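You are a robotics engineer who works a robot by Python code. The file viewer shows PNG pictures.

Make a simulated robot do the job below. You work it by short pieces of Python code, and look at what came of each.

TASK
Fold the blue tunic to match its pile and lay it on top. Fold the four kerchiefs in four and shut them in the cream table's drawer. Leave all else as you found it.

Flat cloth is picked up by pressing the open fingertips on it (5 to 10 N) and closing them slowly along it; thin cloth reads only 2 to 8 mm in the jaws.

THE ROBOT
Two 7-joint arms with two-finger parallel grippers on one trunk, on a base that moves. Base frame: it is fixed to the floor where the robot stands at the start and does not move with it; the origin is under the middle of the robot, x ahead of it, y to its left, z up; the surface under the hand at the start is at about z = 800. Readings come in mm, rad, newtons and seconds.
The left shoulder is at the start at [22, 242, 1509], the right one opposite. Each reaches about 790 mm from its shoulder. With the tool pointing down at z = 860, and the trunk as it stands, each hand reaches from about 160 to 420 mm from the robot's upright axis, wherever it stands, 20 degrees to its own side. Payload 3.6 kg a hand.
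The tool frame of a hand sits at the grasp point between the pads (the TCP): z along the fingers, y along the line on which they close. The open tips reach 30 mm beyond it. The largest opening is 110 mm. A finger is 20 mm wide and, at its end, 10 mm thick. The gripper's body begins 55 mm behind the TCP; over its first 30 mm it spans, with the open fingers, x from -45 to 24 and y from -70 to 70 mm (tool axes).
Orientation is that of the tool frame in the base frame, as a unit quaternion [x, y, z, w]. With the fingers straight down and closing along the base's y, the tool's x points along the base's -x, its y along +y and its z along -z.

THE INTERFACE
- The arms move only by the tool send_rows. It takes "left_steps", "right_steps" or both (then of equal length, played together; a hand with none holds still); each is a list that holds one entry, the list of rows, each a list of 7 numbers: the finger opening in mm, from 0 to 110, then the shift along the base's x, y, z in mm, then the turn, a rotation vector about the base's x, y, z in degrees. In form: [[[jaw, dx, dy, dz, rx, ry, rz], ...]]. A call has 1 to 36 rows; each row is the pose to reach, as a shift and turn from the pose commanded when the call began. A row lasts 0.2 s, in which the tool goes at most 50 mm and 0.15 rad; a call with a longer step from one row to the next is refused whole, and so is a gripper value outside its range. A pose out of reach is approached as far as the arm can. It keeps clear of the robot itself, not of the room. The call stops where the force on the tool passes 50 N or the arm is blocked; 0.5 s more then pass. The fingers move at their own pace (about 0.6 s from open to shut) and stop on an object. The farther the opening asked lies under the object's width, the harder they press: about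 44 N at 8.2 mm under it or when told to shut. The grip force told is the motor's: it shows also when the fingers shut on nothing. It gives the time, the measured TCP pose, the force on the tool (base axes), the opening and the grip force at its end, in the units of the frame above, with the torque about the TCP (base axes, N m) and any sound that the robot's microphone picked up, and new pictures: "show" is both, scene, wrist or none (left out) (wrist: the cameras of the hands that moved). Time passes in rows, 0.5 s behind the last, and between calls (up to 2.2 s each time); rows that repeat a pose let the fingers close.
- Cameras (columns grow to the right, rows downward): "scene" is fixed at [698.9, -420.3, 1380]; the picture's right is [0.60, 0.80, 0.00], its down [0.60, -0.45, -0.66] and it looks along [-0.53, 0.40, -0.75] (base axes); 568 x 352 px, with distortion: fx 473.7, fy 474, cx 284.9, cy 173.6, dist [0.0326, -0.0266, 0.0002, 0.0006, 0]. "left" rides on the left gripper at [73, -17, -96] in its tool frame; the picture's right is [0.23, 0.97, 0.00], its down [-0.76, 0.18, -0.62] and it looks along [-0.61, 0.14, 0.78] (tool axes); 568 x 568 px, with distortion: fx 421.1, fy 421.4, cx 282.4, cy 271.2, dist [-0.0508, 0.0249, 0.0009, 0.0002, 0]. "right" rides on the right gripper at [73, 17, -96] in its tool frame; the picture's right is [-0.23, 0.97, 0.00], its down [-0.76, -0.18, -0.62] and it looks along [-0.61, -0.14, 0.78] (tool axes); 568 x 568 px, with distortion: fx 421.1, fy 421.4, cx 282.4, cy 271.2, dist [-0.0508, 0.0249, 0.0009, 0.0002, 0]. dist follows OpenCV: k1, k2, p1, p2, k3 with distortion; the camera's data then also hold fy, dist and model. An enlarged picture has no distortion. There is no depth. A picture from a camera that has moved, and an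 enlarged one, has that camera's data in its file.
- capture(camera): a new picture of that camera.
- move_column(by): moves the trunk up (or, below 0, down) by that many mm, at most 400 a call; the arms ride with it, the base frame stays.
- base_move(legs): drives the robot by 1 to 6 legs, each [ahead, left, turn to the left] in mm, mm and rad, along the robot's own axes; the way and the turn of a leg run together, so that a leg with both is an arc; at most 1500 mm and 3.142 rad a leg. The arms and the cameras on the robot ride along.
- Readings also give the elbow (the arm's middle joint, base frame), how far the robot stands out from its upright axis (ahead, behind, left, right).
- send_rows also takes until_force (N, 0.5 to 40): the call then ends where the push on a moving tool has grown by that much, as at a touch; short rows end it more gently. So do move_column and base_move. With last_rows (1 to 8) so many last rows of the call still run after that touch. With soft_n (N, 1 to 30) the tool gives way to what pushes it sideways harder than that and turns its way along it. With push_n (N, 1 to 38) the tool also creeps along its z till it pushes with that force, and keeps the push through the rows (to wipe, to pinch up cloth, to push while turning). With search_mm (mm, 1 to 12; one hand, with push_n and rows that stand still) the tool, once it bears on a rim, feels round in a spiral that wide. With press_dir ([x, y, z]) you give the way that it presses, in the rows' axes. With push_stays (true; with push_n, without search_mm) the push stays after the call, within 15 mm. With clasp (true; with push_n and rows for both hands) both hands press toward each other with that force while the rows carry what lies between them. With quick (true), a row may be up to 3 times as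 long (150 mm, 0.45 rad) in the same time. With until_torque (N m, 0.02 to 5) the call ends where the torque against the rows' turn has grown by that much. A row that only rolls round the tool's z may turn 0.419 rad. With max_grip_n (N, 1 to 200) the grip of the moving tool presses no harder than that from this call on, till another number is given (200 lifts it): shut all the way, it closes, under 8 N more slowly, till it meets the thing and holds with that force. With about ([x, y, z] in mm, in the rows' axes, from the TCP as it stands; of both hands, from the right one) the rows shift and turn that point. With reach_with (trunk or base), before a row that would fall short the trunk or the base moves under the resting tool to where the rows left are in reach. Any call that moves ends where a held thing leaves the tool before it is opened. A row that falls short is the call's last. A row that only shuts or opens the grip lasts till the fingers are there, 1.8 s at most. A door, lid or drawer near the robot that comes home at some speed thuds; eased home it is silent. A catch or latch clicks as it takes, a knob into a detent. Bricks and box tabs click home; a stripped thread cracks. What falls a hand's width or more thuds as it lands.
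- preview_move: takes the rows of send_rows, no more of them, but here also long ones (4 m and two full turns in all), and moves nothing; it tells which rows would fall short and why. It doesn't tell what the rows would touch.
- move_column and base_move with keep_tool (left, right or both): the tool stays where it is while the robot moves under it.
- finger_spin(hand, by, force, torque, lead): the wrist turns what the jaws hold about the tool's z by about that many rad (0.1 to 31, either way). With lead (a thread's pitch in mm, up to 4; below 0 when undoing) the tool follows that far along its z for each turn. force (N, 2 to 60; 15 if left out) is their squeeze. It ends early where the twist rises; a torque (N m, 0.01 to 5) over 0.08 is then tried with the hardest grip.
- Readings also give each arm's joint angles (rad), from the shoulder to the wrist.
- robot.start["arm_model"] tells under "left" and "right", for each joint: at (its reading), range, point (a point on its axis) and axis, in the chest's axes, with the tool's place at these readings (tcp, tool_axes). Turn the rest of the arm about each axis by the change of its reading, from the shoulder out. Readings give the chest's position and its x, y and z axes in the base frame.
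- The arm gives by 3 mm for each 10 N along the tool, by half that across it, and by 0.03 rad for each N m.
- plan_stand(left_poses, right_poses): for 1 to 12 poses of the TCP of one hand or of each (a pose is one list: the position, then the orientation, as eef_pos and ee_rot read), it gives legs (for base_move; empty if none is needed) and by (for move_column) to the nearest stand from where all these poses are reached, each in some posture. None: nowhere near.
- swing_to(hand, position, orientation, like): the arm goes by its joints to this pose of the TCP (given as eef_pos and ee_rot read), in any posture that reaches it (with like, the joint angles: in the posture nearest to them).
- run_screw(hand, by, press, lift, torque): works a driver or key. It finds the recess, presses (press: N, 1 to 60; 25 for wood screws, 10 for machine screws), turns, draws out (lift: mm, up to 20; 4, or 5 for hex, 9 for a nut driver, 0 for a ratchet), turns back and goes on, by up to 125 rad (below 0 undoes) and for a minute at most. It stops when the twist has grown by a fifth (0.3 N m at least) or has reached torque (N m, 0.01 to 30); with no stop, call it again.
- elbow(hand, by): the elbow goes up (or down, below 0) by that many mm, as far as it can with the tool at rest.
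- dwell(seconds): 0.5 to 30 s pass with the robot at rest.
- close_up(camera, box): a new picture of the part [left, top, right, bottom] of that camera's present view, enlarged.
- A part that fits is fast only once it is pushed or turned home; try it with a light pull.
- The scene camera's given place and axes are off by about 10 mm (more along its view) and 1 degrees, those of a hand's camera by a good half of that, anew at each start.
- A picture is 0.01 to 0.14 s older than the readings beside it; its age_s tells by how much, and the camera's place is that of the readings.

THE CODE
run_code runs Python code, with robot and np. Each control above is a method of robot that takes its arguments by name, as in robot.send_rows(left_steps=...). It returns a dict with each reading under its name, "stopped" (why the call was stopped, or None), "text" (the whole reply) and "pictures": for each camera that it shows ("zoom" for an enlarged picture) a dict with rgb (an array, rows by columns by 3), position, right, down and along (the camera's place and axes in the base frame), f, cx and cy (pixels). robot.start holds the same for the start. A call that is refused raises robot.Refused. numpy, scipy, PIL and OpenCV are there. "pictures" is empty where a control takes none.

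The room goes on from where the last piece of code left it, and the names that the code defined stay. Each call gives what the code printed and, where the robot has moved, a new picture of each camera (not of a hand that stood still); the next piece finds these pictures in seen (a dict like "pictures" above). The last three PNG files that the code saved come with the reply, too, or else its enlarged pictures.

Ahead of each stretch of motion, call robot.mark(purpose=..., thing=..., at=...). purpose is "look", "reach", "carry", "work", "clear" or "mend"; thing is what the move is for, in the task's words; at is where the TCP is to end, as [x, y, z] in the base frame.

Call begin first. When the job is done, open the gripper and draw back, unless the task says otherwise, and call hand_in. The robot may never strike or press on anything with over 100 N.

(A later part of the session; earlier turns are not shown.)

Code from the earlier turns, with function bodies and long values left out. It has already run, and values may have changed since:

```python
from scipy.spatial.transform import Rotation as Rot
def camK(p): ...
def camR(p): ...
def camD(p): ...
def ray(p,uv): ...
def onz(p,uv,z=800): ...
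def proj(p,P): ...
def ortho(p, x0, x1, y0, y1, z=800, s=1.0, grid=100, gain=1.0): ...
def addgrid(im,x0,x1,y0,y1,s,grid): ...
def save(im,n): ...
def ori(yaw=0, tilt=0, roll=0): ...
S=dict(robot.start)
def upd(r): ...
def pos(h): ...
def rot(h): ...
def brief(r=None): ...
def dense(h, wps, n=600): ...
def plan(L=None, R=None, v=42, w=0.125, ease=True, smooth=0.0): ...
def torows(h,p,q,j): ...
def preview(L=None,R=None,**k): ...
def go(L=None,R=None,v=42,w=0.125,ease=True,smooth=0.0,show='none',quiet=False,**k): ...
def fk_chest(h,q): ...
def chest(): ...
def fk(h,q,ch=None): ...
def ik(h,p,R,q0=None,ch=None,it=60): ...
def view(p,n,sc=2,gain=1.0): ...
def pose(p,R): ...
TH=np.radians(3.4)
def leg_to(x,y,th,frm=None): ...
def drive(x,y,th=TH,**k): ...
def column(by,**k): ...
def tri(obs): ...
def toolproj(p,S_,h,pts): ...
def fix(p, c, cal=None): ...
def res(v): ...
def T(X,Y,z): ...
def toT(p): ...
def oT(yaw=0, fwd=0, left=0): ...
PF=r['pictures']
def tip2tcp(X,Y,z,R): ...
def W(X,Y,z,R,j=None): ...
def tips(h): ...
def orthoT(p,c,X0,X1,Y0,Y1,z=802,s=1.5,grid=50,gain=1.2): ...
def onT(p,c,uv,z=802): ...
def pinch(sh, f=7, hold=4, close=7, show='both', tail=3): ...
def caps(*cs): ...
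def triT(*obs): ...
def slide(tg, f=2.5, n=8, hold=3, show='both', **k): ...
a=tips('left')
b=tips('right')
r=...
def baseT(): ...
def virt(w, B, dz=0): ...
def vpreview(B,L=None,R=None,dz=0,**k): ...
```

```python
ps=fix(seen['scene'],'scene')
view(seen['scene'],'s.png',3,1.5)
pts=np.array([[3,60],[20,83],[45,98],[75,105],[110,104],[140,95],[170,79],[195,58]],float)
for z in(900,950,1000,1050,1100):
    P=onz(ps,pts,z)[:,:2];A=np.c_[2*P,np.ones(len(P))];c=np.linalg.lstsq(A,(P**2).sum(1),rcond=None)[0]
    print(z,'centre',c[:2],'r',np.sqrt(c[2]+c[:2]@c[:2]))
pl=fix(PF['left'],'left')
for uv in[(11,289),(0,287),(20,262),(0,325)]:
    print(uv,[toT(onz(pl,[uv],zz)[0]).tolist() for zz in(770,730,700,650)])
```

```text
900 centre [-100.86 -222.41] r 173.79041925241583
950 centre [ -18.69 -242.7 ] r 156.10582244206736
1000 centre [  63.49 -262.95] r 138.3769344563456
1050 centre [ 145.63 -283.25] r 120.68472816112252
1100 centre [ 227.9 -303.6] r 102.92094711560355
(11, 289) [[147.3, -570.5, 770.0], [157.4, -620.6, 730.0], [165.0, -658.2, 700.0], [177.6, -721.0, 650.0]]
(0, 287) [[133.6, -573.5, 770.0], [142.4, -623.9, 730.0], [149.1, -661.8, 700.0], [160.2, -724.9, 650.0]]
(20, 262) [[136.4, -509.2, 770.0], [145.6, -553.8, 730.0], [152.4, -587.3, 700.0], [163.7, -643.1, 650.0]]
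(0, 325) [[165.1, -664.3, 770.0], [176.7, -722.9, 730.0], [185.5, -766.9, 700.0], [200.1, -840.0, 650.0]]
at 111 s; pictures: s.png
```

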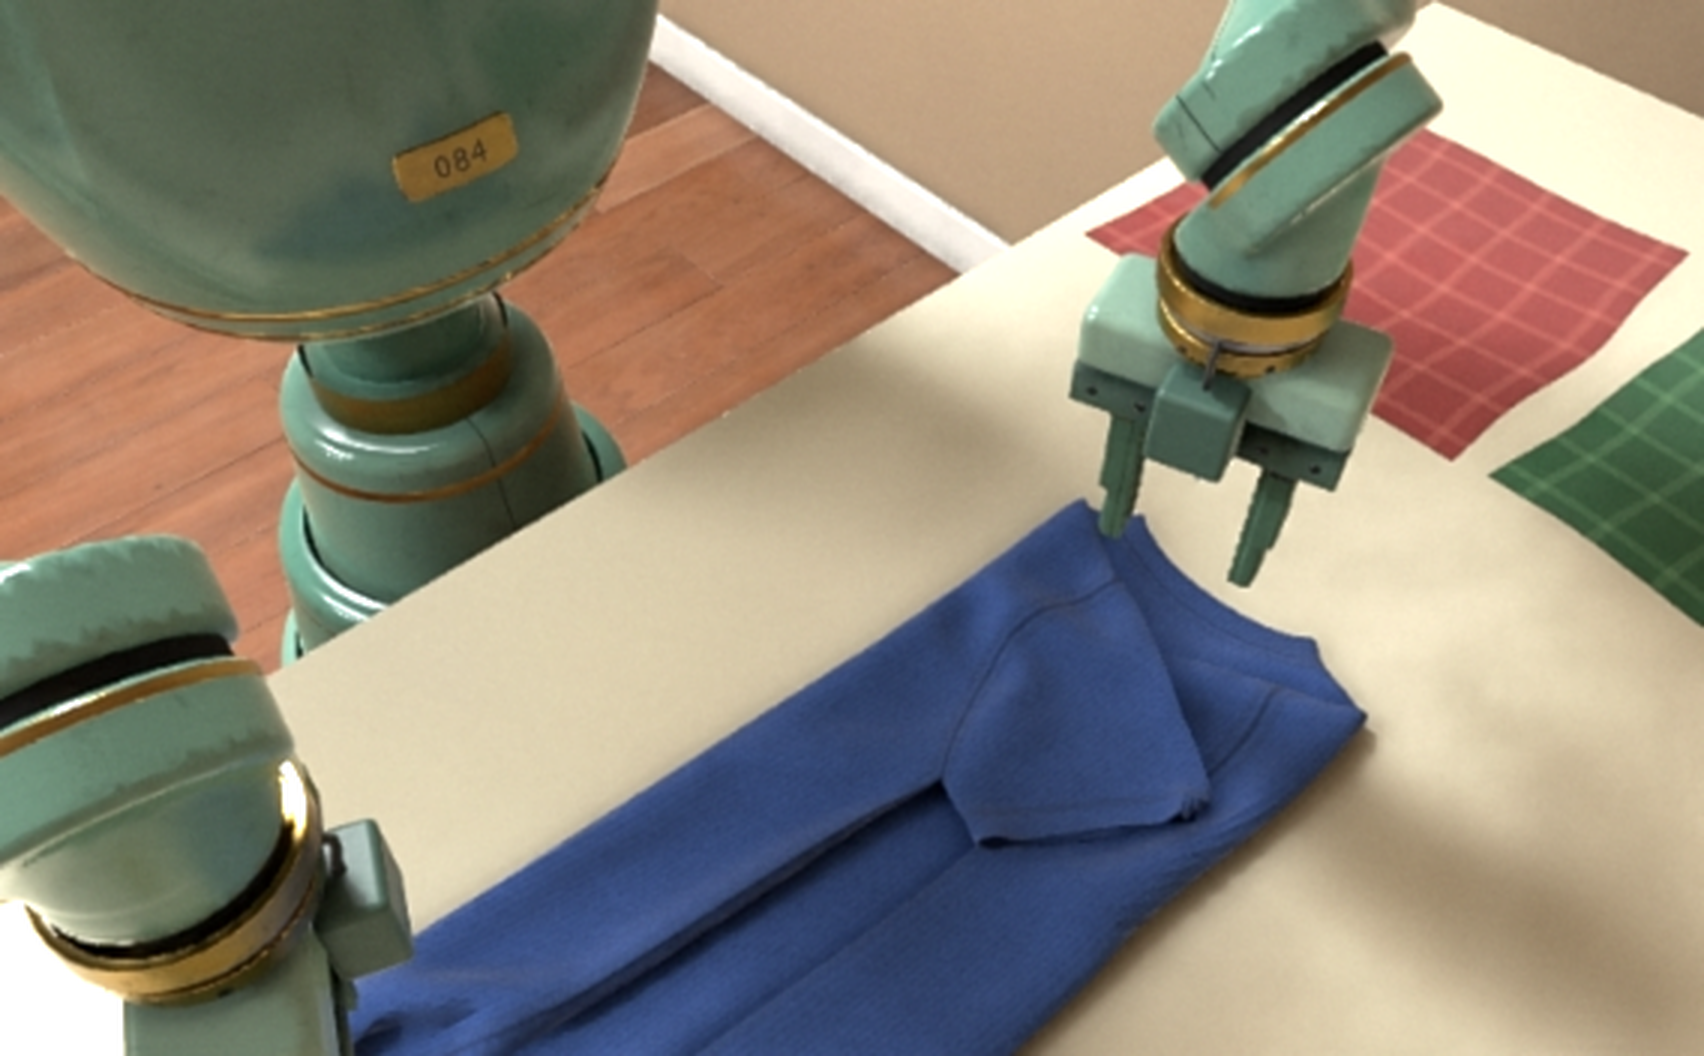

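```python
def driveT(X,Y,deg=0,**k):
    p=T(X,Y,0);return drive(p[0],p[1],TH+np.radians(deg),**k)
robot.mark(purpose='reach',thing='the blue tunic (both hem corners)',at=list(T(520,-460,836)))
r=driveT(-20,-415,-6);print(baseT(),tips('left'),tips('right'))
L=[W(516,-460,940,oT(-4),32)];R=[W(358,-460,940,oT(4),32)]
p=preview(L=L,R=R)
if 'every row' in p['text']:
    r=go(L=L,R=R,quiet=True);r=column(-75)
    C=caps()
    save(orthoT(C['right'],'right',300,460,-540,-380,z=808,s=5,grid=20,gain=1.5),'or.png')
    save(orthoT(C['left'],'left',440,600,-540,-380,z=808,s=5,grid=20,gain=1.5),'ol.png');print(tips('left'),tips('right'))
```

```text
t 113.1 stopped: None
  left [479.0, -277.9, 929.4] zxy [-72.4   0.    0.2] open 49.6 F [0.3, -0.1, 0.0] q [1.276, 0.574, -1.587, 1.593, 1.744, -1.637, 0.325]
  right [430.9, -676.3, 928.1] zxy [67.4  0.3 -0. ] open 40.3 F [-0.2, -0.5, -0.3] q [1.29, 0.838, -1.641, 1.765, 1.724, -1.545, 0.208]
  base [7.0, -413.7, -0.046] chest [30.9, -416.1, 1288.0] col [-402.0, 362.0]
[ -17.5  -413.4    -6.04] [ 461.7 -305.7  899.4] [ 389.9 -700.6  898.1]
12 rows: every row is in reach
t 117.3 stopped: None
  left [542.0, -428.4, 896.1] zxy [-0.7 -0.   0.1] open 32.5 F [0.2, 0.1, -0.2] q [1.354, 0.079, -1.415, 1.103, 1.799, -1.852, 1.625]
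  right [384.4, -437.3, 895.6] zxy [7.6 0.  0.3] open 31.3 F [-0.2, 0.0, -0.5] q [1.662, 0.199, -1.937, 1.824, 1.857, -1.447, 1.892]
  base [6.9, -413.7, -0.046] chest [49.4, -415.9, 1212.5] col [-327.0, 437.0]
[ 515.6 -459.8  866.1] [ 357.6 -459.3  865.6]
at 117 s; pictures: scene, right, left, or.png, ol.png
```

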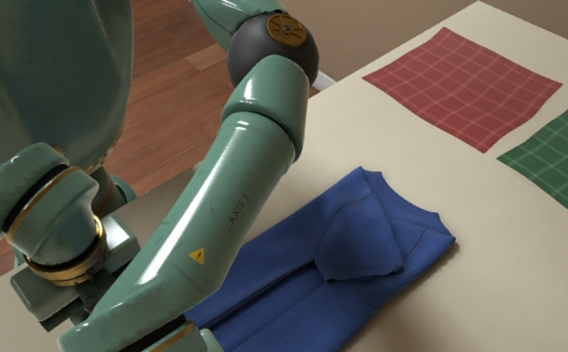

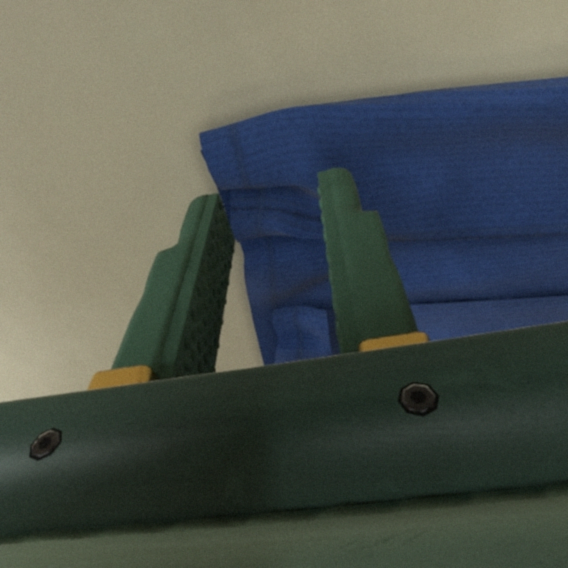

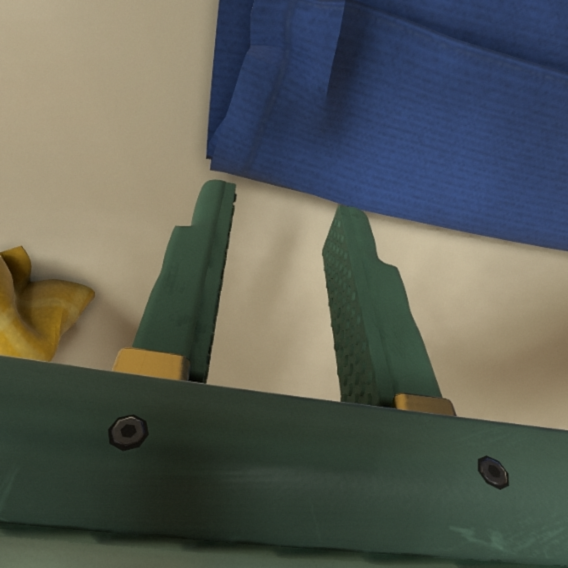

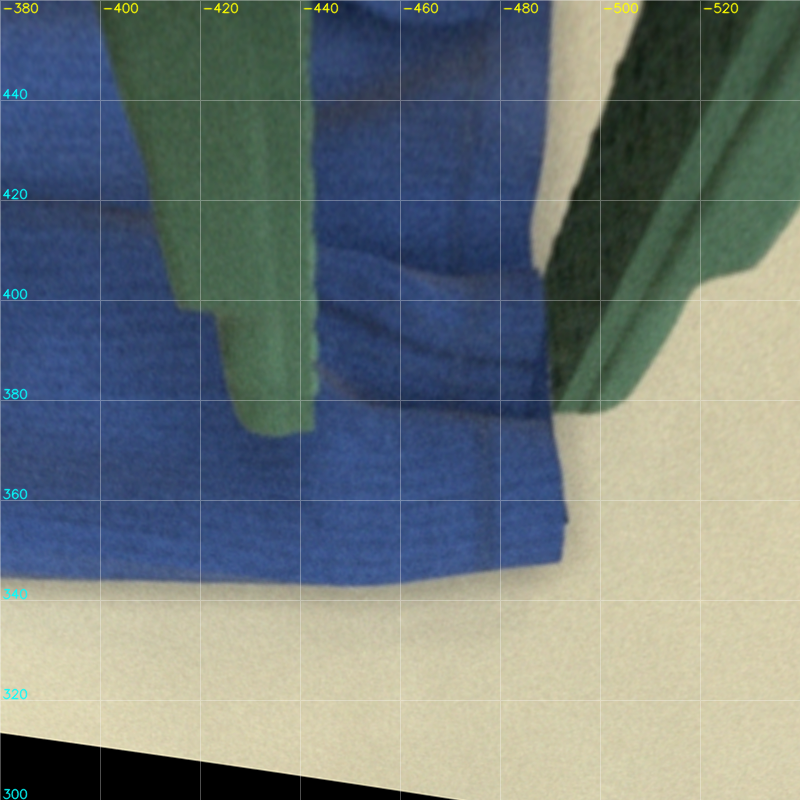

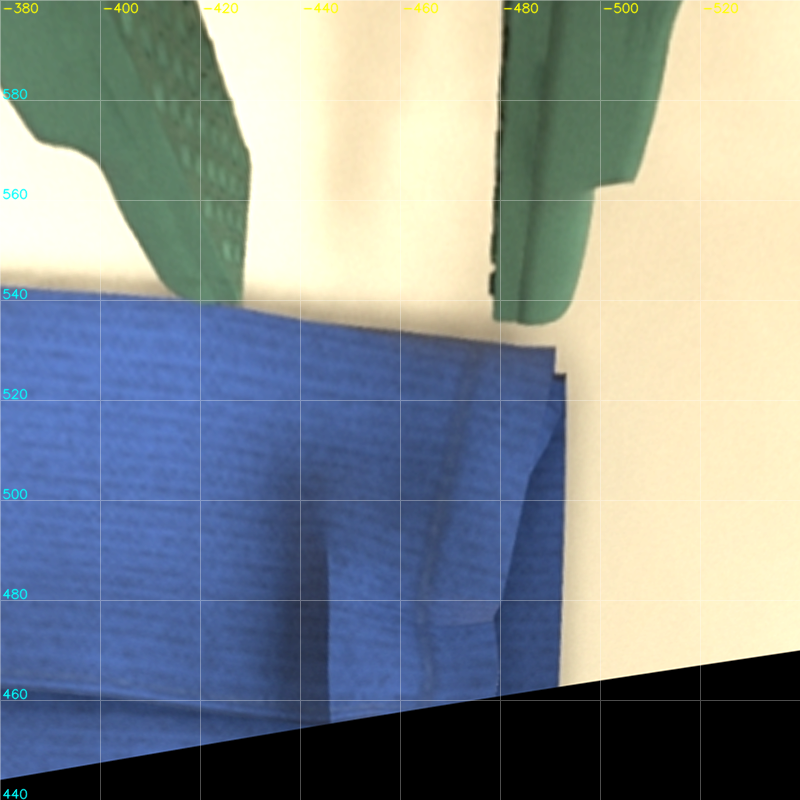

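```python
r=go(L=[W(515,-461,814,oT(-4),33)],R=[W(361,-463,814,oT(3),33)],v=25,quiet=True)
r=pinch({'left':(0,13),'right':(0,13)},f=9,close=8,tail=4)
```

```text
t 122.0 stopped: None
  left [540.6, -418.4, 835.3] zxy [-0.8 -0.2 -0.1] open 3.5 F [-0.7, -2.4, 10.0] q [1.248, 0.072, -1.428, 1.019, 1.655, -1.709, 1.501]
  right [386.8, -428.3, 836.2] zxy [ 6.1 -0.1 -0.3] open 3.5 F [0.2, -2.8, 8.2] q [1.525, 0.145, -1.983, 1.695, 1.719, -1.381, 1.878]
  base [6.9, -413.7, -0.046] chest [48.6, -416.3, 1212.4] col [-327.0, 437.0]
  | left joints allow a turn about the tool's z of: [4.363, -1.396]
  | right joints allow a turn about the tool's z of: [1.396, -4.887]
  grip [18.1, 6.1] [[514.9, -449.8, 805.3], [360.9, -450.5, 806.2]]
at 122 s; pictures: scene, right, left
```

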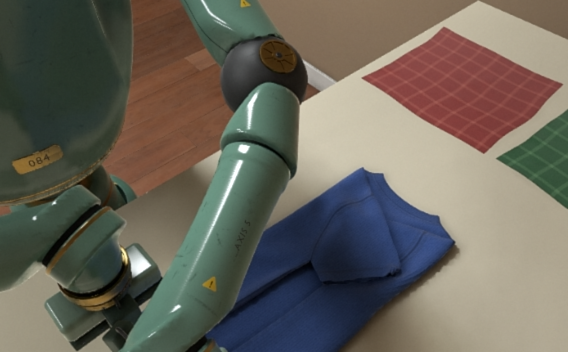

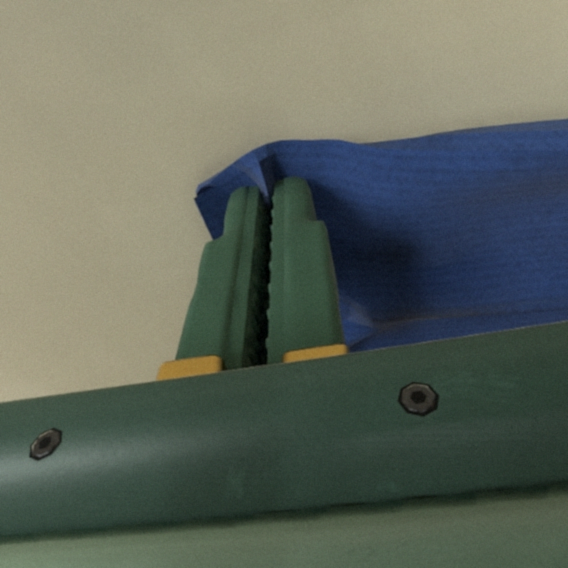

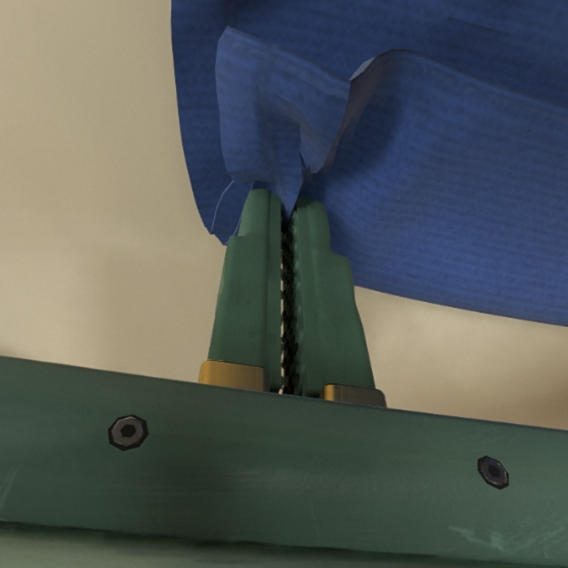

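```python
robot.mark(purpose='work',thing='the blue tunic (fold it in half)',at=list(T(525,-54,850)))
r=go(L=[W(516,-440,845,oT(-4)),W(519,-388,905,oT(-4,0,-5))],R=[W(360,-440,845,oT(3)),W(360,-388,905,oT(3,0,-5))],v=20,smooth=.7,show='both')
print(S['left_grasp_force'],S['right_grasp_force'])
```

```text
t 124.0 stopped: None
  left [541.2, -350.5, 930.9] zxy [-0.4 -4.8 -0.4] open 3.2 F [0.0, -0.2, 0.0] q [1.363, 0.374, -1.347, 1.41, 1.88, -1.866, 1.628]
  right [383.0, -361.9, 931.9] zxy [ 6.6 -5.   0.5] open 2.3 F [-0.2, -0.5, -0.9] q [1.744, -0.08, -1.901, 1.607, 2.077, -1.578, 1.983]
  base [6.9, -413.7, -0.046] chest [49.9, -415.5, 1212.6] col [-327.0, 437.0]
  | left joints allow a turn about the tool's z of: [4.712, -1.396]
  | right joints allow a turn about the tool's z of: [1.571, -5.411]
16.5 43.8
at 124 s; pictures: scene, right, left
```

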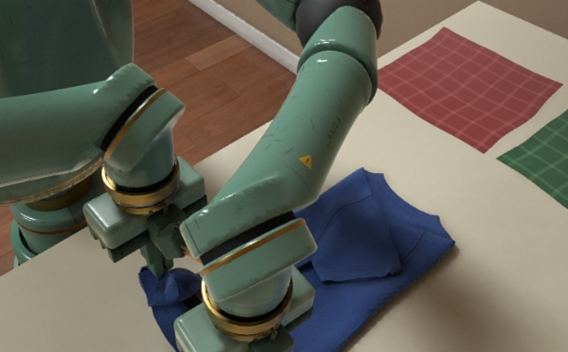

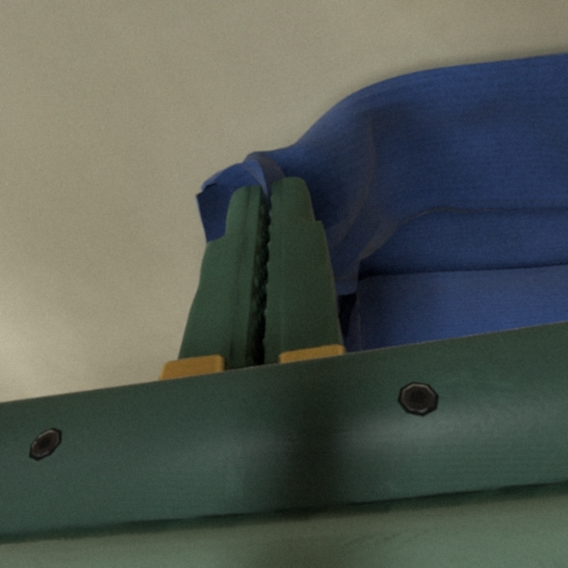

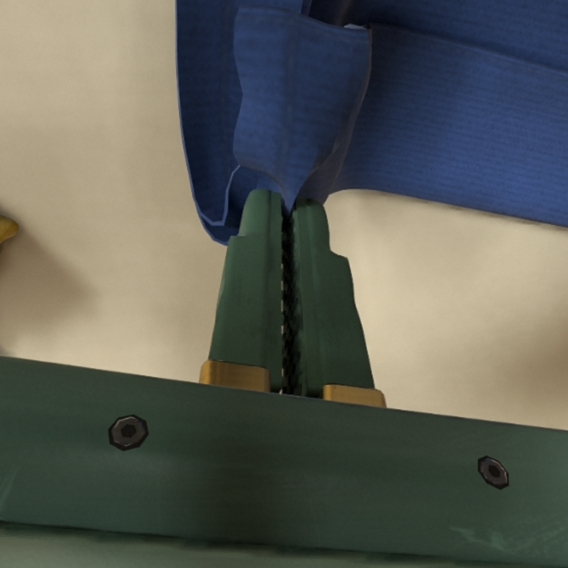

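```python
b=baseT();r=driveT(b[0]+2,b[1]+283,b[2]);print(baseT(),tips('left'),tips('right'))
save(orthoT(r['pictures']['scene'],'scene',130,750,-560,160,z=806),'o.png')
for ln in(-25,-15):
  preview(L=[W(524,-75,870,oT(-4,0,ln*.7)),W(525,-58,826,oT(-4,0,ln))],R=[W(365,-75,870,oT(3,0,ln*.7)),W(366,-58,826,oT(3,0,ln))])
```

```text
t 126.6 stopped: None
  left [526.9, -69.4, 930.7] zxy [-0.5 -4.7 -0.2] open 3.2 F [0.1, -0.1, -0.1] q [1.363, 0.37, -1.349, 1.408, 1.881, -1.868, 1.63]
  right [368.5, -80.3, 931.7] zxy [ 6.4 -4.9  0.5] open 2.3 F [-0.1, -0.8, -0.2] q [1.744, -0.079, -1.901, 1.611, 2.075, -1.576, 1.983]
  base [-8.8, -127.9, -0.045] chest [35.8, -132.7, 1212.5] col [-326.0, 437.0]
[ -16.4  -127.2    -5.98] [ 521.8 -103.   900.8] [ 363.  -104.6  901.8]
4 rows: right hand would fall short: row 4 (row 4: joint 2 at its end (1 is at the shoulder); short by 16.0 mm and 0.035 rad; no clear posture reaches the last pose from here; it does with the base 71.0 mm ahead and 71.0 to the left; it does with the tool turned by [0.262, 0.035, 0.0] rad about the base axes; with reach_with the robot looks for a place from which the rows are in reach)
4 rows: every row is in reach
at 127 s; pictures: scene, right, left, o.png
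```

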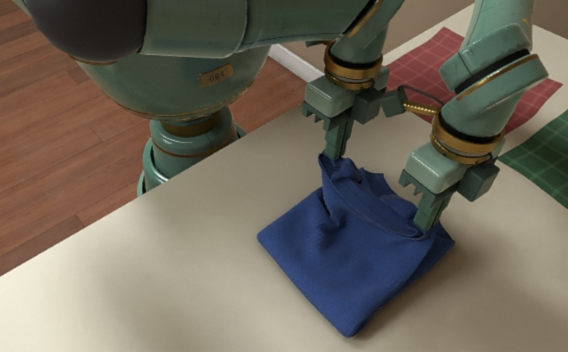

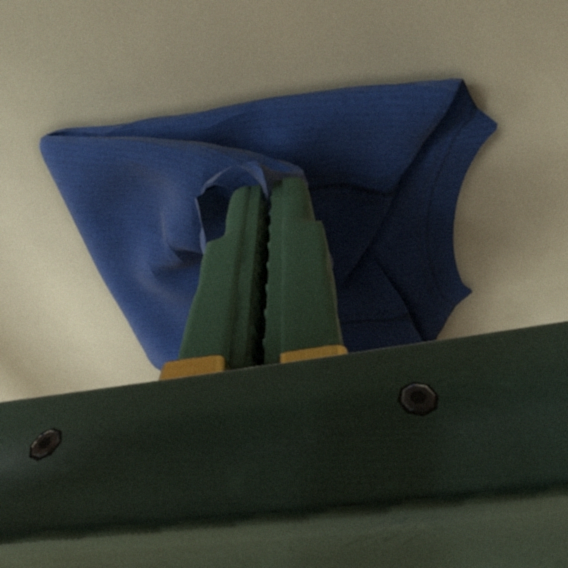

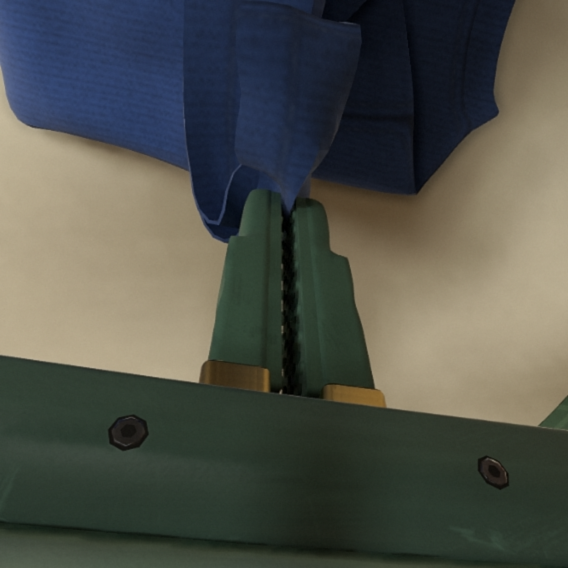

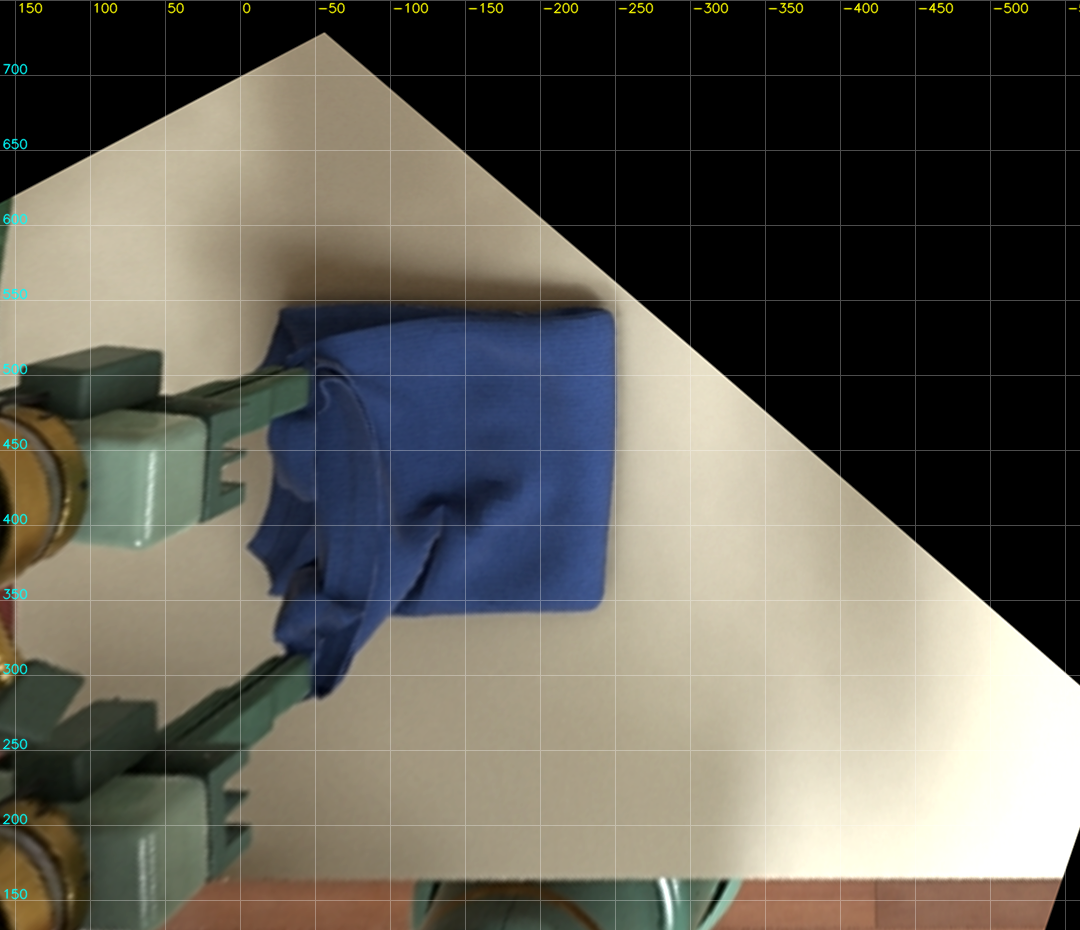

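```python
L=[W(528,-76,868,oT(-4,0,-12)),W(531,-60,826,oT(-4,0,-25))];R=[W(360,-76,868,oT(3,0,-10)),W(360,-60,826,oT(3,0,-15))]
p=preview(L=L,R=R)
if 'every row' in p['text']:
    r=go(L=L,R=R,v=15,w=.06,smooth=.7,show='both')
    save(orthoT(r['pictures']['scene'],'scene',280,620,-320,80,z=815,s=2.5,gain=1.5),'o.png')
    z=robot.close_up(camera='scene',box=[250,150,480,345]);view(z['pictures']['zoom'],'z1.png',2,1.7)
```

```text
4 rows: every row is in reach
t 128.8 stopped: None
  left [532.6, -15.0, 853.6] zxy [ -1.2 -24.9  -2. ] open 3.2 F [0.2, -0.2, 0.6] q [1.051, 0.569, -1.127, 1.391, 1.765, -1.443, 1.098]
  right [362.5, -29.5, 855.4] zxy [  6.7 -14.8   0.8] open 2.3 F [0.0, -0.6, -0.2] q [1.504, -0.374, -1.972, 1.175, 2.044, -1.754, 1.979]
  base [-8.8, -127.8, -0.043] chest [35.4, -132.0, 1212.2] col [-326.0, 437.0]
  | left joints allow a turn about the tool's z of: [4.014, -1.92]
  | right joints allow a turn about the tool's z of: [1.047, -5.061]
at 129 s; pictures: scene, right, left, o.png, z1.png
```

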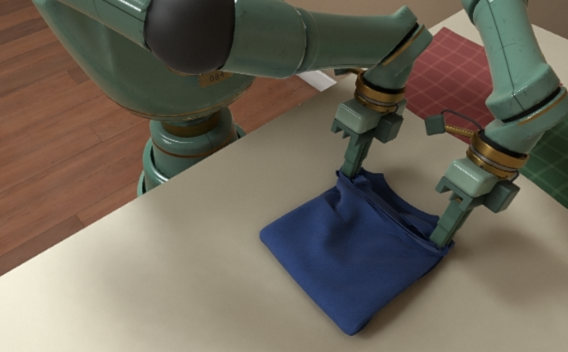

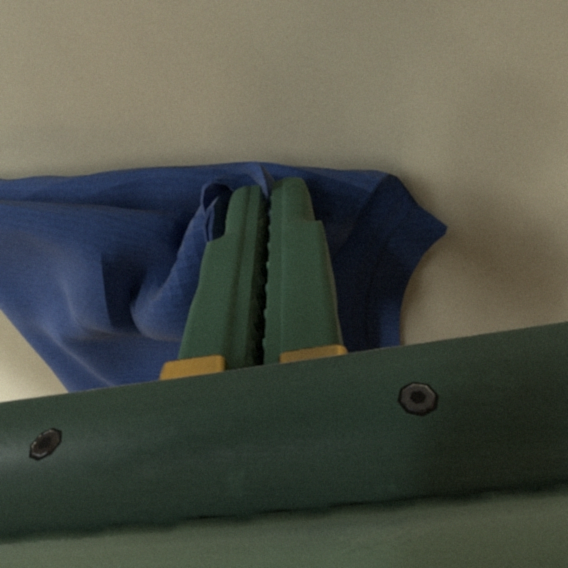

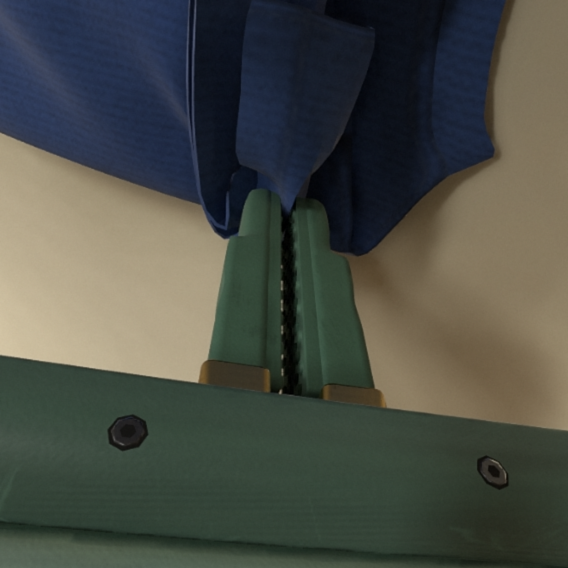

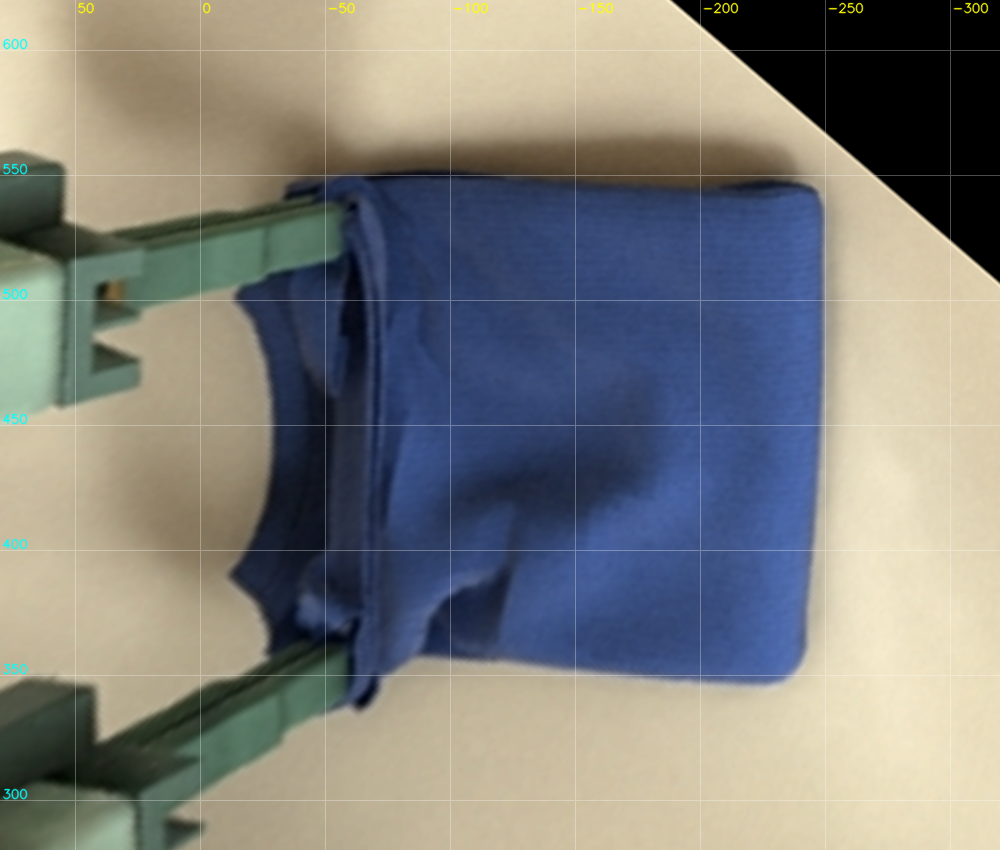

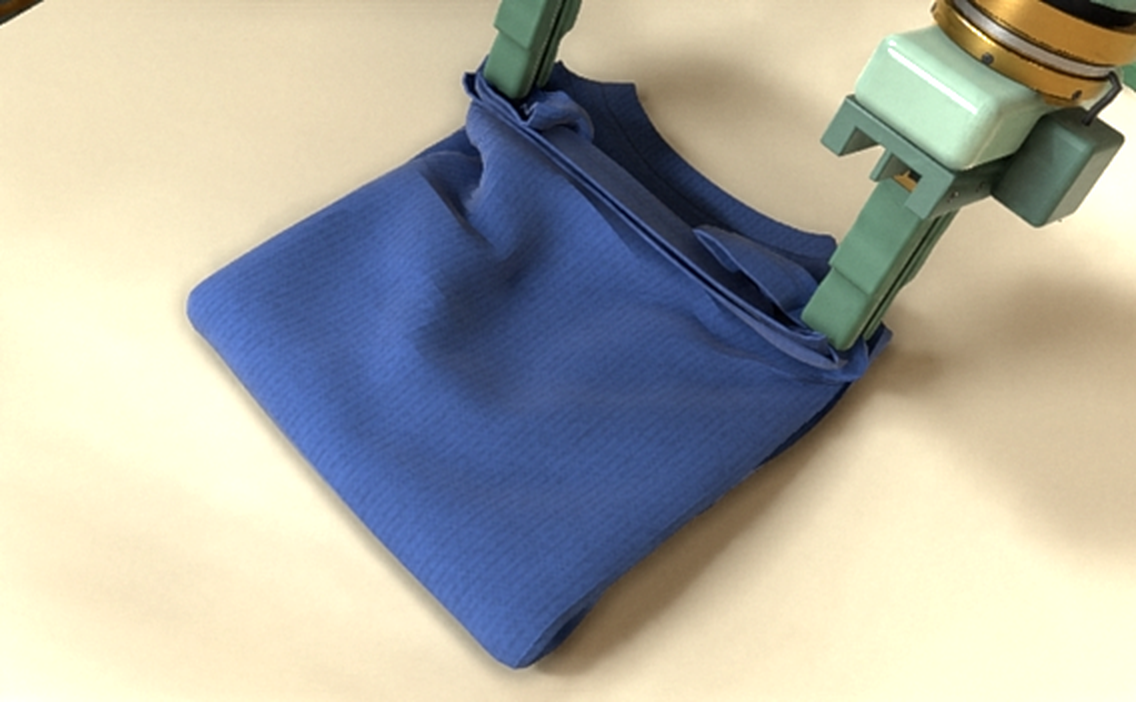

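```python
L=[W(531,-54,825,oT(-4,0,-20))];R=[W(361,-40,826,oT(3,0,-5))]
p=preview(L=L,R=R)
if 'every row' in p['text']:
    r=go(L=L,R=R,v=8,w=.05,quiet=True)
    r=go(L=[W(531,-48,827,oT(-4,0,-20),18)],R=[W(361,-34,828,oT(3,0,-5),18)],v=2,ease=False,quiet=True)
    r=go(L=[W(531,-36,868,oT(-4,0,-12),18),W(515,-70,880,oT(-4),10)],R=[W(361,-30,868,oT(3,0,0),18),W(368,-65,880,oT(3),10)],v=25,show='both')
    save(orthoT(r['pictures']['scene'],'scene',280,620,-320,80,z=815,s=2.5,gain=1.5),'o.png')
    z=robot.close_up(camera='scene',box=[250,150,480,345]);view(z['pictures']['zoom'],'z1.png',2,1.7)
```

```text
2 rows: every row is in reach
t 133.7 stopped: None
  left [517.9, -40.1, 910.3] zxy [-0.9 -0.1 -0. ] open 9.6 F [0.1, 0.0, -0.1] q [1.34, 0.419, -1.386, 1.454, 1.857, -1.902, 1.648]
  right [370.8, -42.8, 909.6] zxy [ 6.3  0.1 -0.1] open 9.3 F [-0.5, -0.2, -0.6] q [1.595, -0.119, -1.82, 1.508, 1.95, -1.583, 1.963]
  base [-8.8, -127.8, -0.043] chest [35.5, -132.2, 1212.2] col [-326.0, 437.0]
  | left joints allow a turn about the tool's z of: [4.712, -1.396]
  | right joints allow a turn about the tool's z of: [1.396, -5.236]
at 134 s; pictures: scene, right, left, o.png, z1.png
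```

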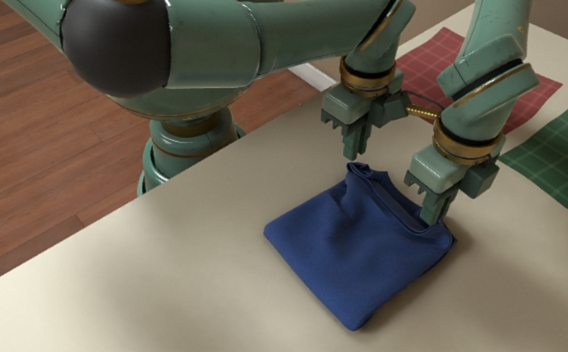

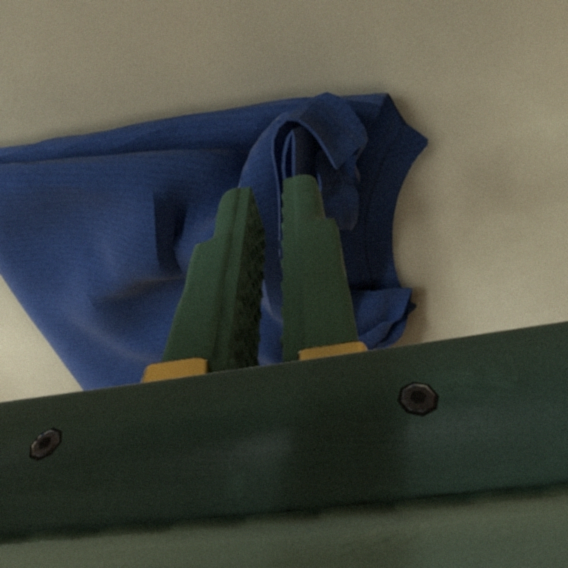

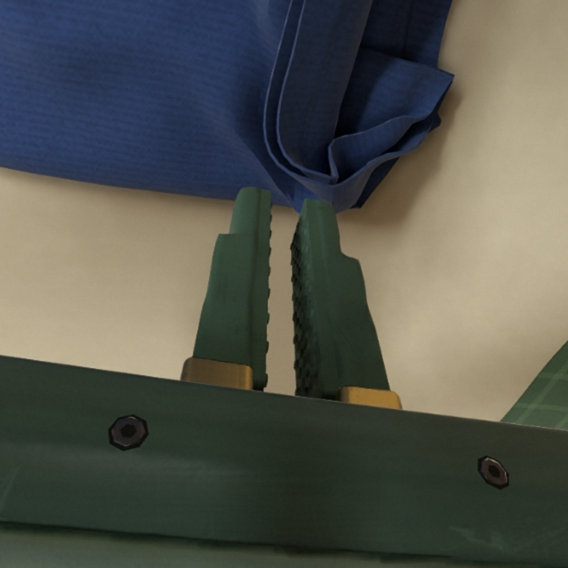

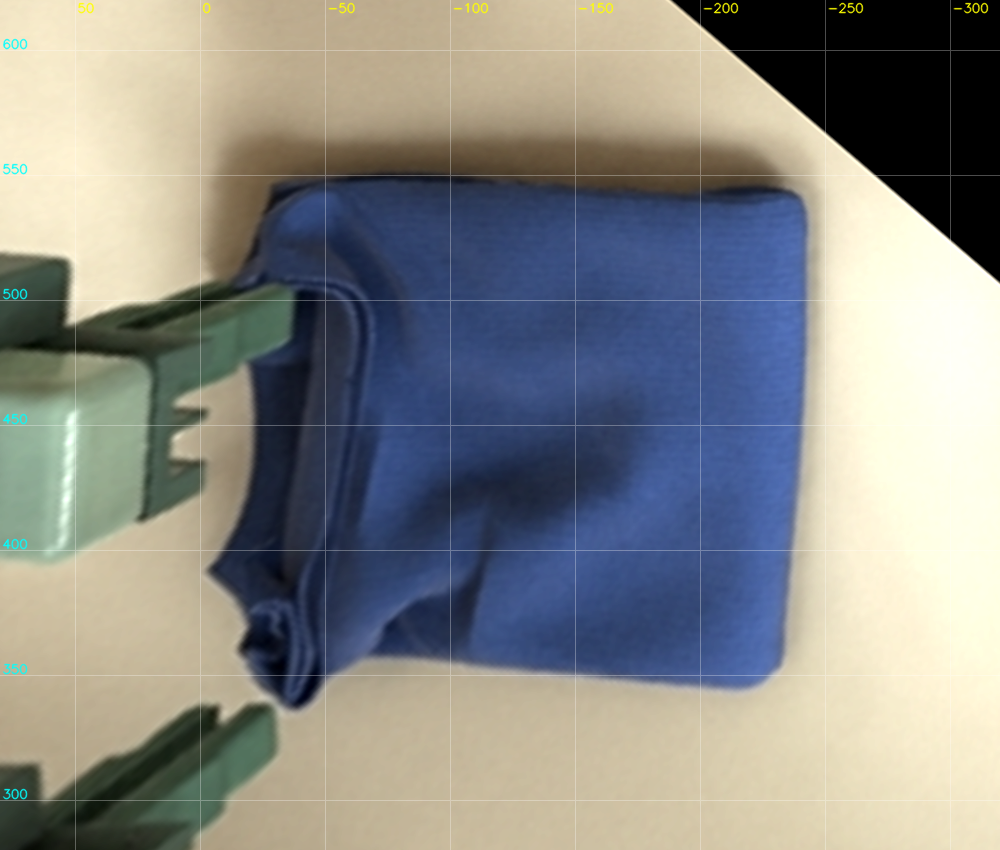

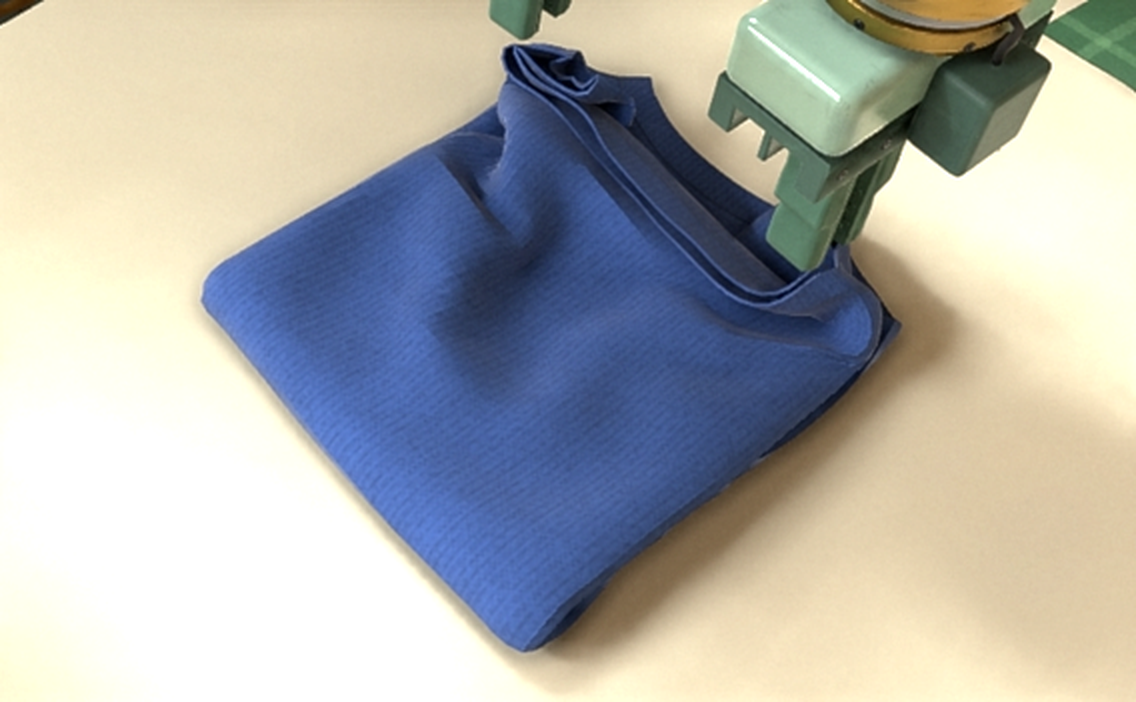

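```python
robot.mark(purpose='work',thing='the blue tunic (smooth the hem)',at=list(T(518,-60,843)))
r=go(L=[W(519,-114,866,oT(-4),4),W(519,-116,828,oT(-4),4)],R=[W(370,-114,866,oT(3),4),W(370,-116,828,oT(3),4)],v=25,quiet=True)
r=slide({'left':(2,51,0,108),'right':(0,51,0,108)},f=2.5,n=11)
a=tips('left');b=tips('right')
r=go(L=[W(a[0],a[1],850,oT(-4),108),W(a[0],a[1]+10,900,oT(-4),80)],R=[W(b[0],b[1],850,oT(3),108),W(b[0]-10,b[1]-130,900,oT(3),60)],v=35,show='both')
save(orthoT(r['pictures']['scene'],'scene',280,620,-320,80,z=815,s=2.5,gain=1.5),'o.png')
z=robot.close_up(camera='scene',box=[250,150,480,345]);view(z['pictures']['zoom'],'z1.png',2,1.7)
```

```text
t 138.6 stopped: None
  left [523.4, -33.6, 844.5] zxy [-0.6 -0.2 -0. ] open 105.8 F [0.5, -0.5, 0.8] q [1.223, 0.386, -1.388, 1.323, 1.693, -1.756, 1.499]
  right [373.1, -43.5, 844.8] zxy [ 6.3 -0.3  0.1] open 105.6 F [0.0, -0.7, 0.2] q [1.452, -0.147, -1.88, 1.386, 1.813, -1.51, 1.885]
  base [-8.8, -127.8, -0.043] chest [35.4, -132.1, 1212.2] col [-326.0, 437.0]
  | left joints allow a turn about the tool's z of: [4.363, -1.571]
  | right joints allow a turn about the tool's z of: [1.396, -4.887]
  tips [[520.5, -64.7, 814.5], [369.8, -65.7, 814.8]]
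t 140.5 stopped: None
  left [523.3, -23.3, 929.4] zxy [-0.6  0.2 -0.2] open 79.8 F [0.4, 0.1, -0.1] q [1.381, 0.461, -1.386, 1.475, 1.908, -1.93, 1.648]
  right [370.5, -173.8, 929.9] zxy [ 6.7  0.5 -0.1] open 59.7 F [-0.1, -0.1, -0.3] q [1.679, 0.3, -1.847, 1.92, 1.911, -1.555, 1.934]
  base [-8.8, -127.8, -0.043] chest [35.4, -132.1, 1212.2] col [-326.0, 437.0]
  | left joints allow a turn about the tool's z of: [4.887, -1.396]
  | right joints allow a turn about the tool's z of: [1.571, -5.411]
at 140 s; pictures: scene, right, left, o.png, z1.png
```

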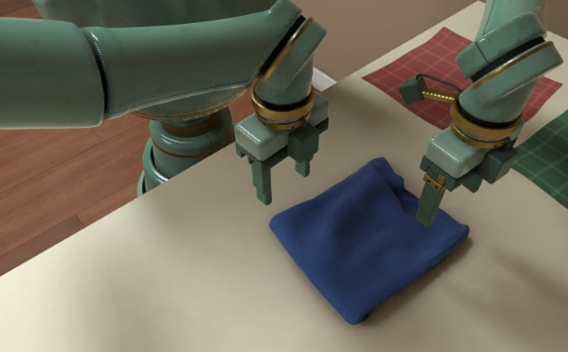

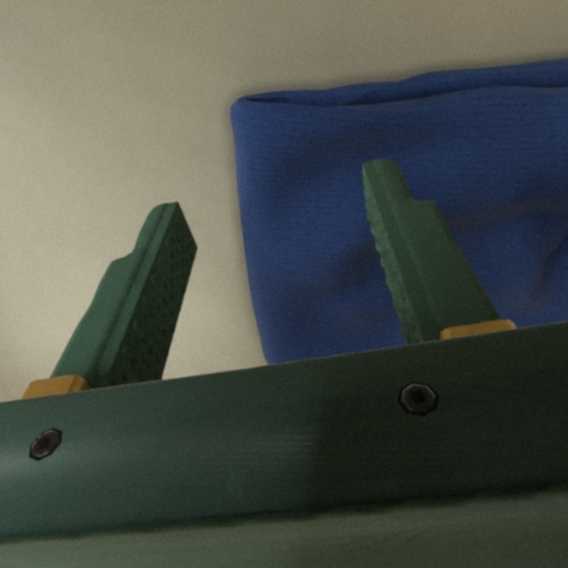

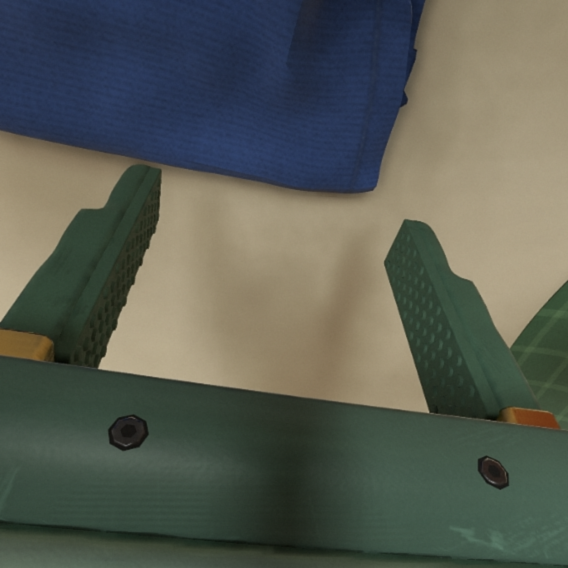

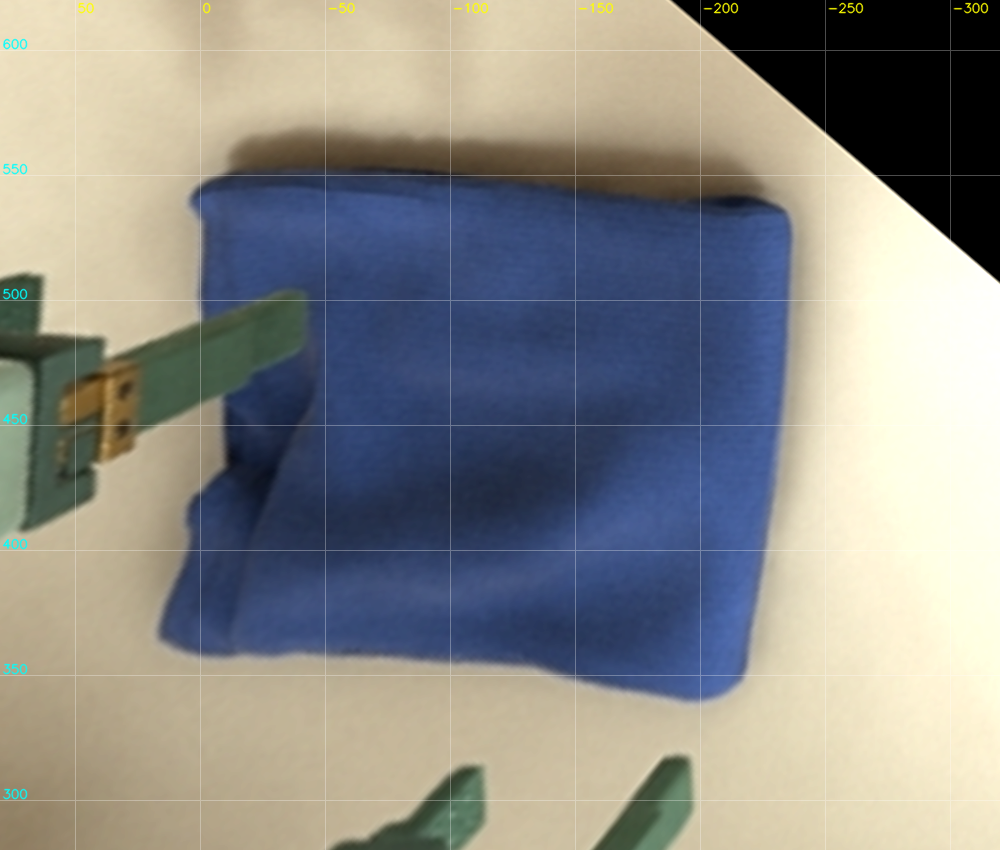

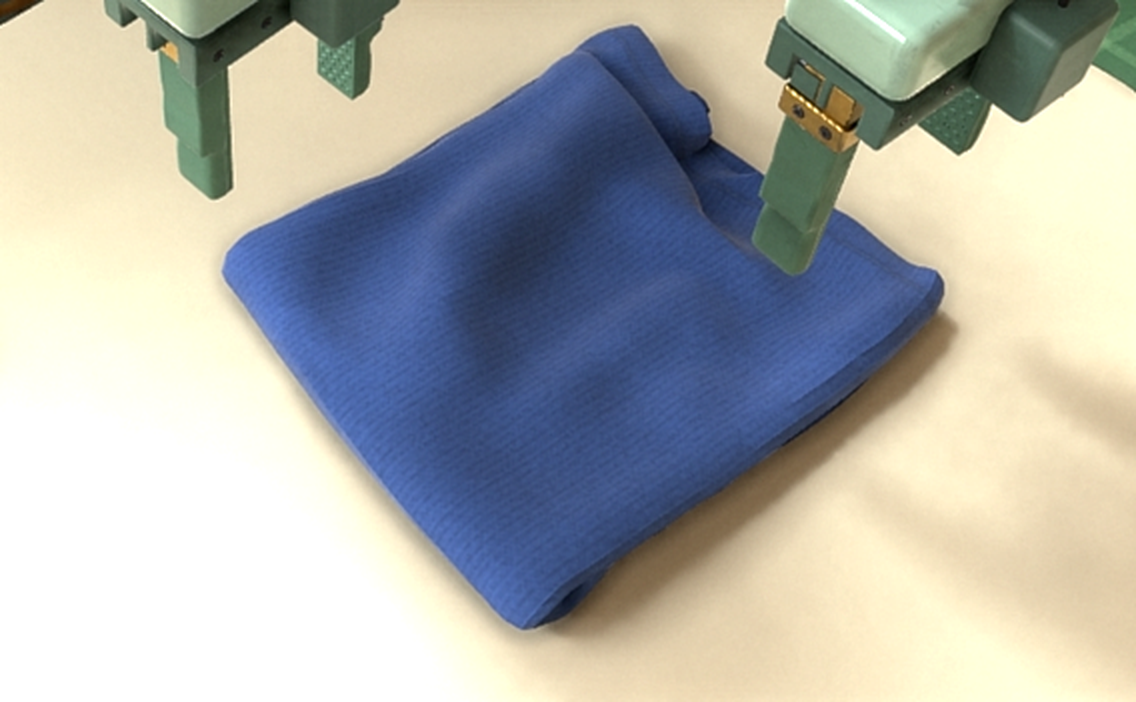

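```python
robot.mark(purpose='reach',thing='the blue tunic (its fold edge)',at=list(T(440,-218,838)))
L=[W(380,60,960,oT(-10,10),60)];R=[W(440,-222,862,oT(-5,0,8),44)]
p=preview(L=L,R=R)
r=go(L=L,R=R,v=35,show='both')
C=r['pictures']
save(orthoT(C['right'],'right',330,570,-300,-100,z=812,s=4,grid=20,gain=1.5),'or.png')
save(orthoT(C['scene'],'scene',280,620,-320,80,z=815,s=2.5,gain=1.5),'o.png')
```

```text
6 rows: every row is in reach
t 142.3 stopped: None
  left [370.0, 81.9, 989.7] zxy [-6.6  1.7 -9.9] open 61.8 F [0.5, 0.2, -0.1] q [1.431, 1.052, -1.408, 2.395, 1.89, -1.944, 1.881]
  right [452.7, -199.3, 891.2] zxy [-1.8  7.7  0.7] open 43.8 F [-0.4, 0.1, -0.2] q [1.532, 0.382, -1.768, 1.623, 1.862, -1.421, 1.651]
  base [-8.8, -127.8, -0.043] chest [35.4, -132.1, 1212.2] col [-326.0, 437.0]
  | left joints allow a turn about the tool's z of: [5.236, -1.047]
  | right joints allow a turn about the tool's z of: [1.396, -4.712]
at 142 s; pictures: scene, right, left, or.png, o.png
```

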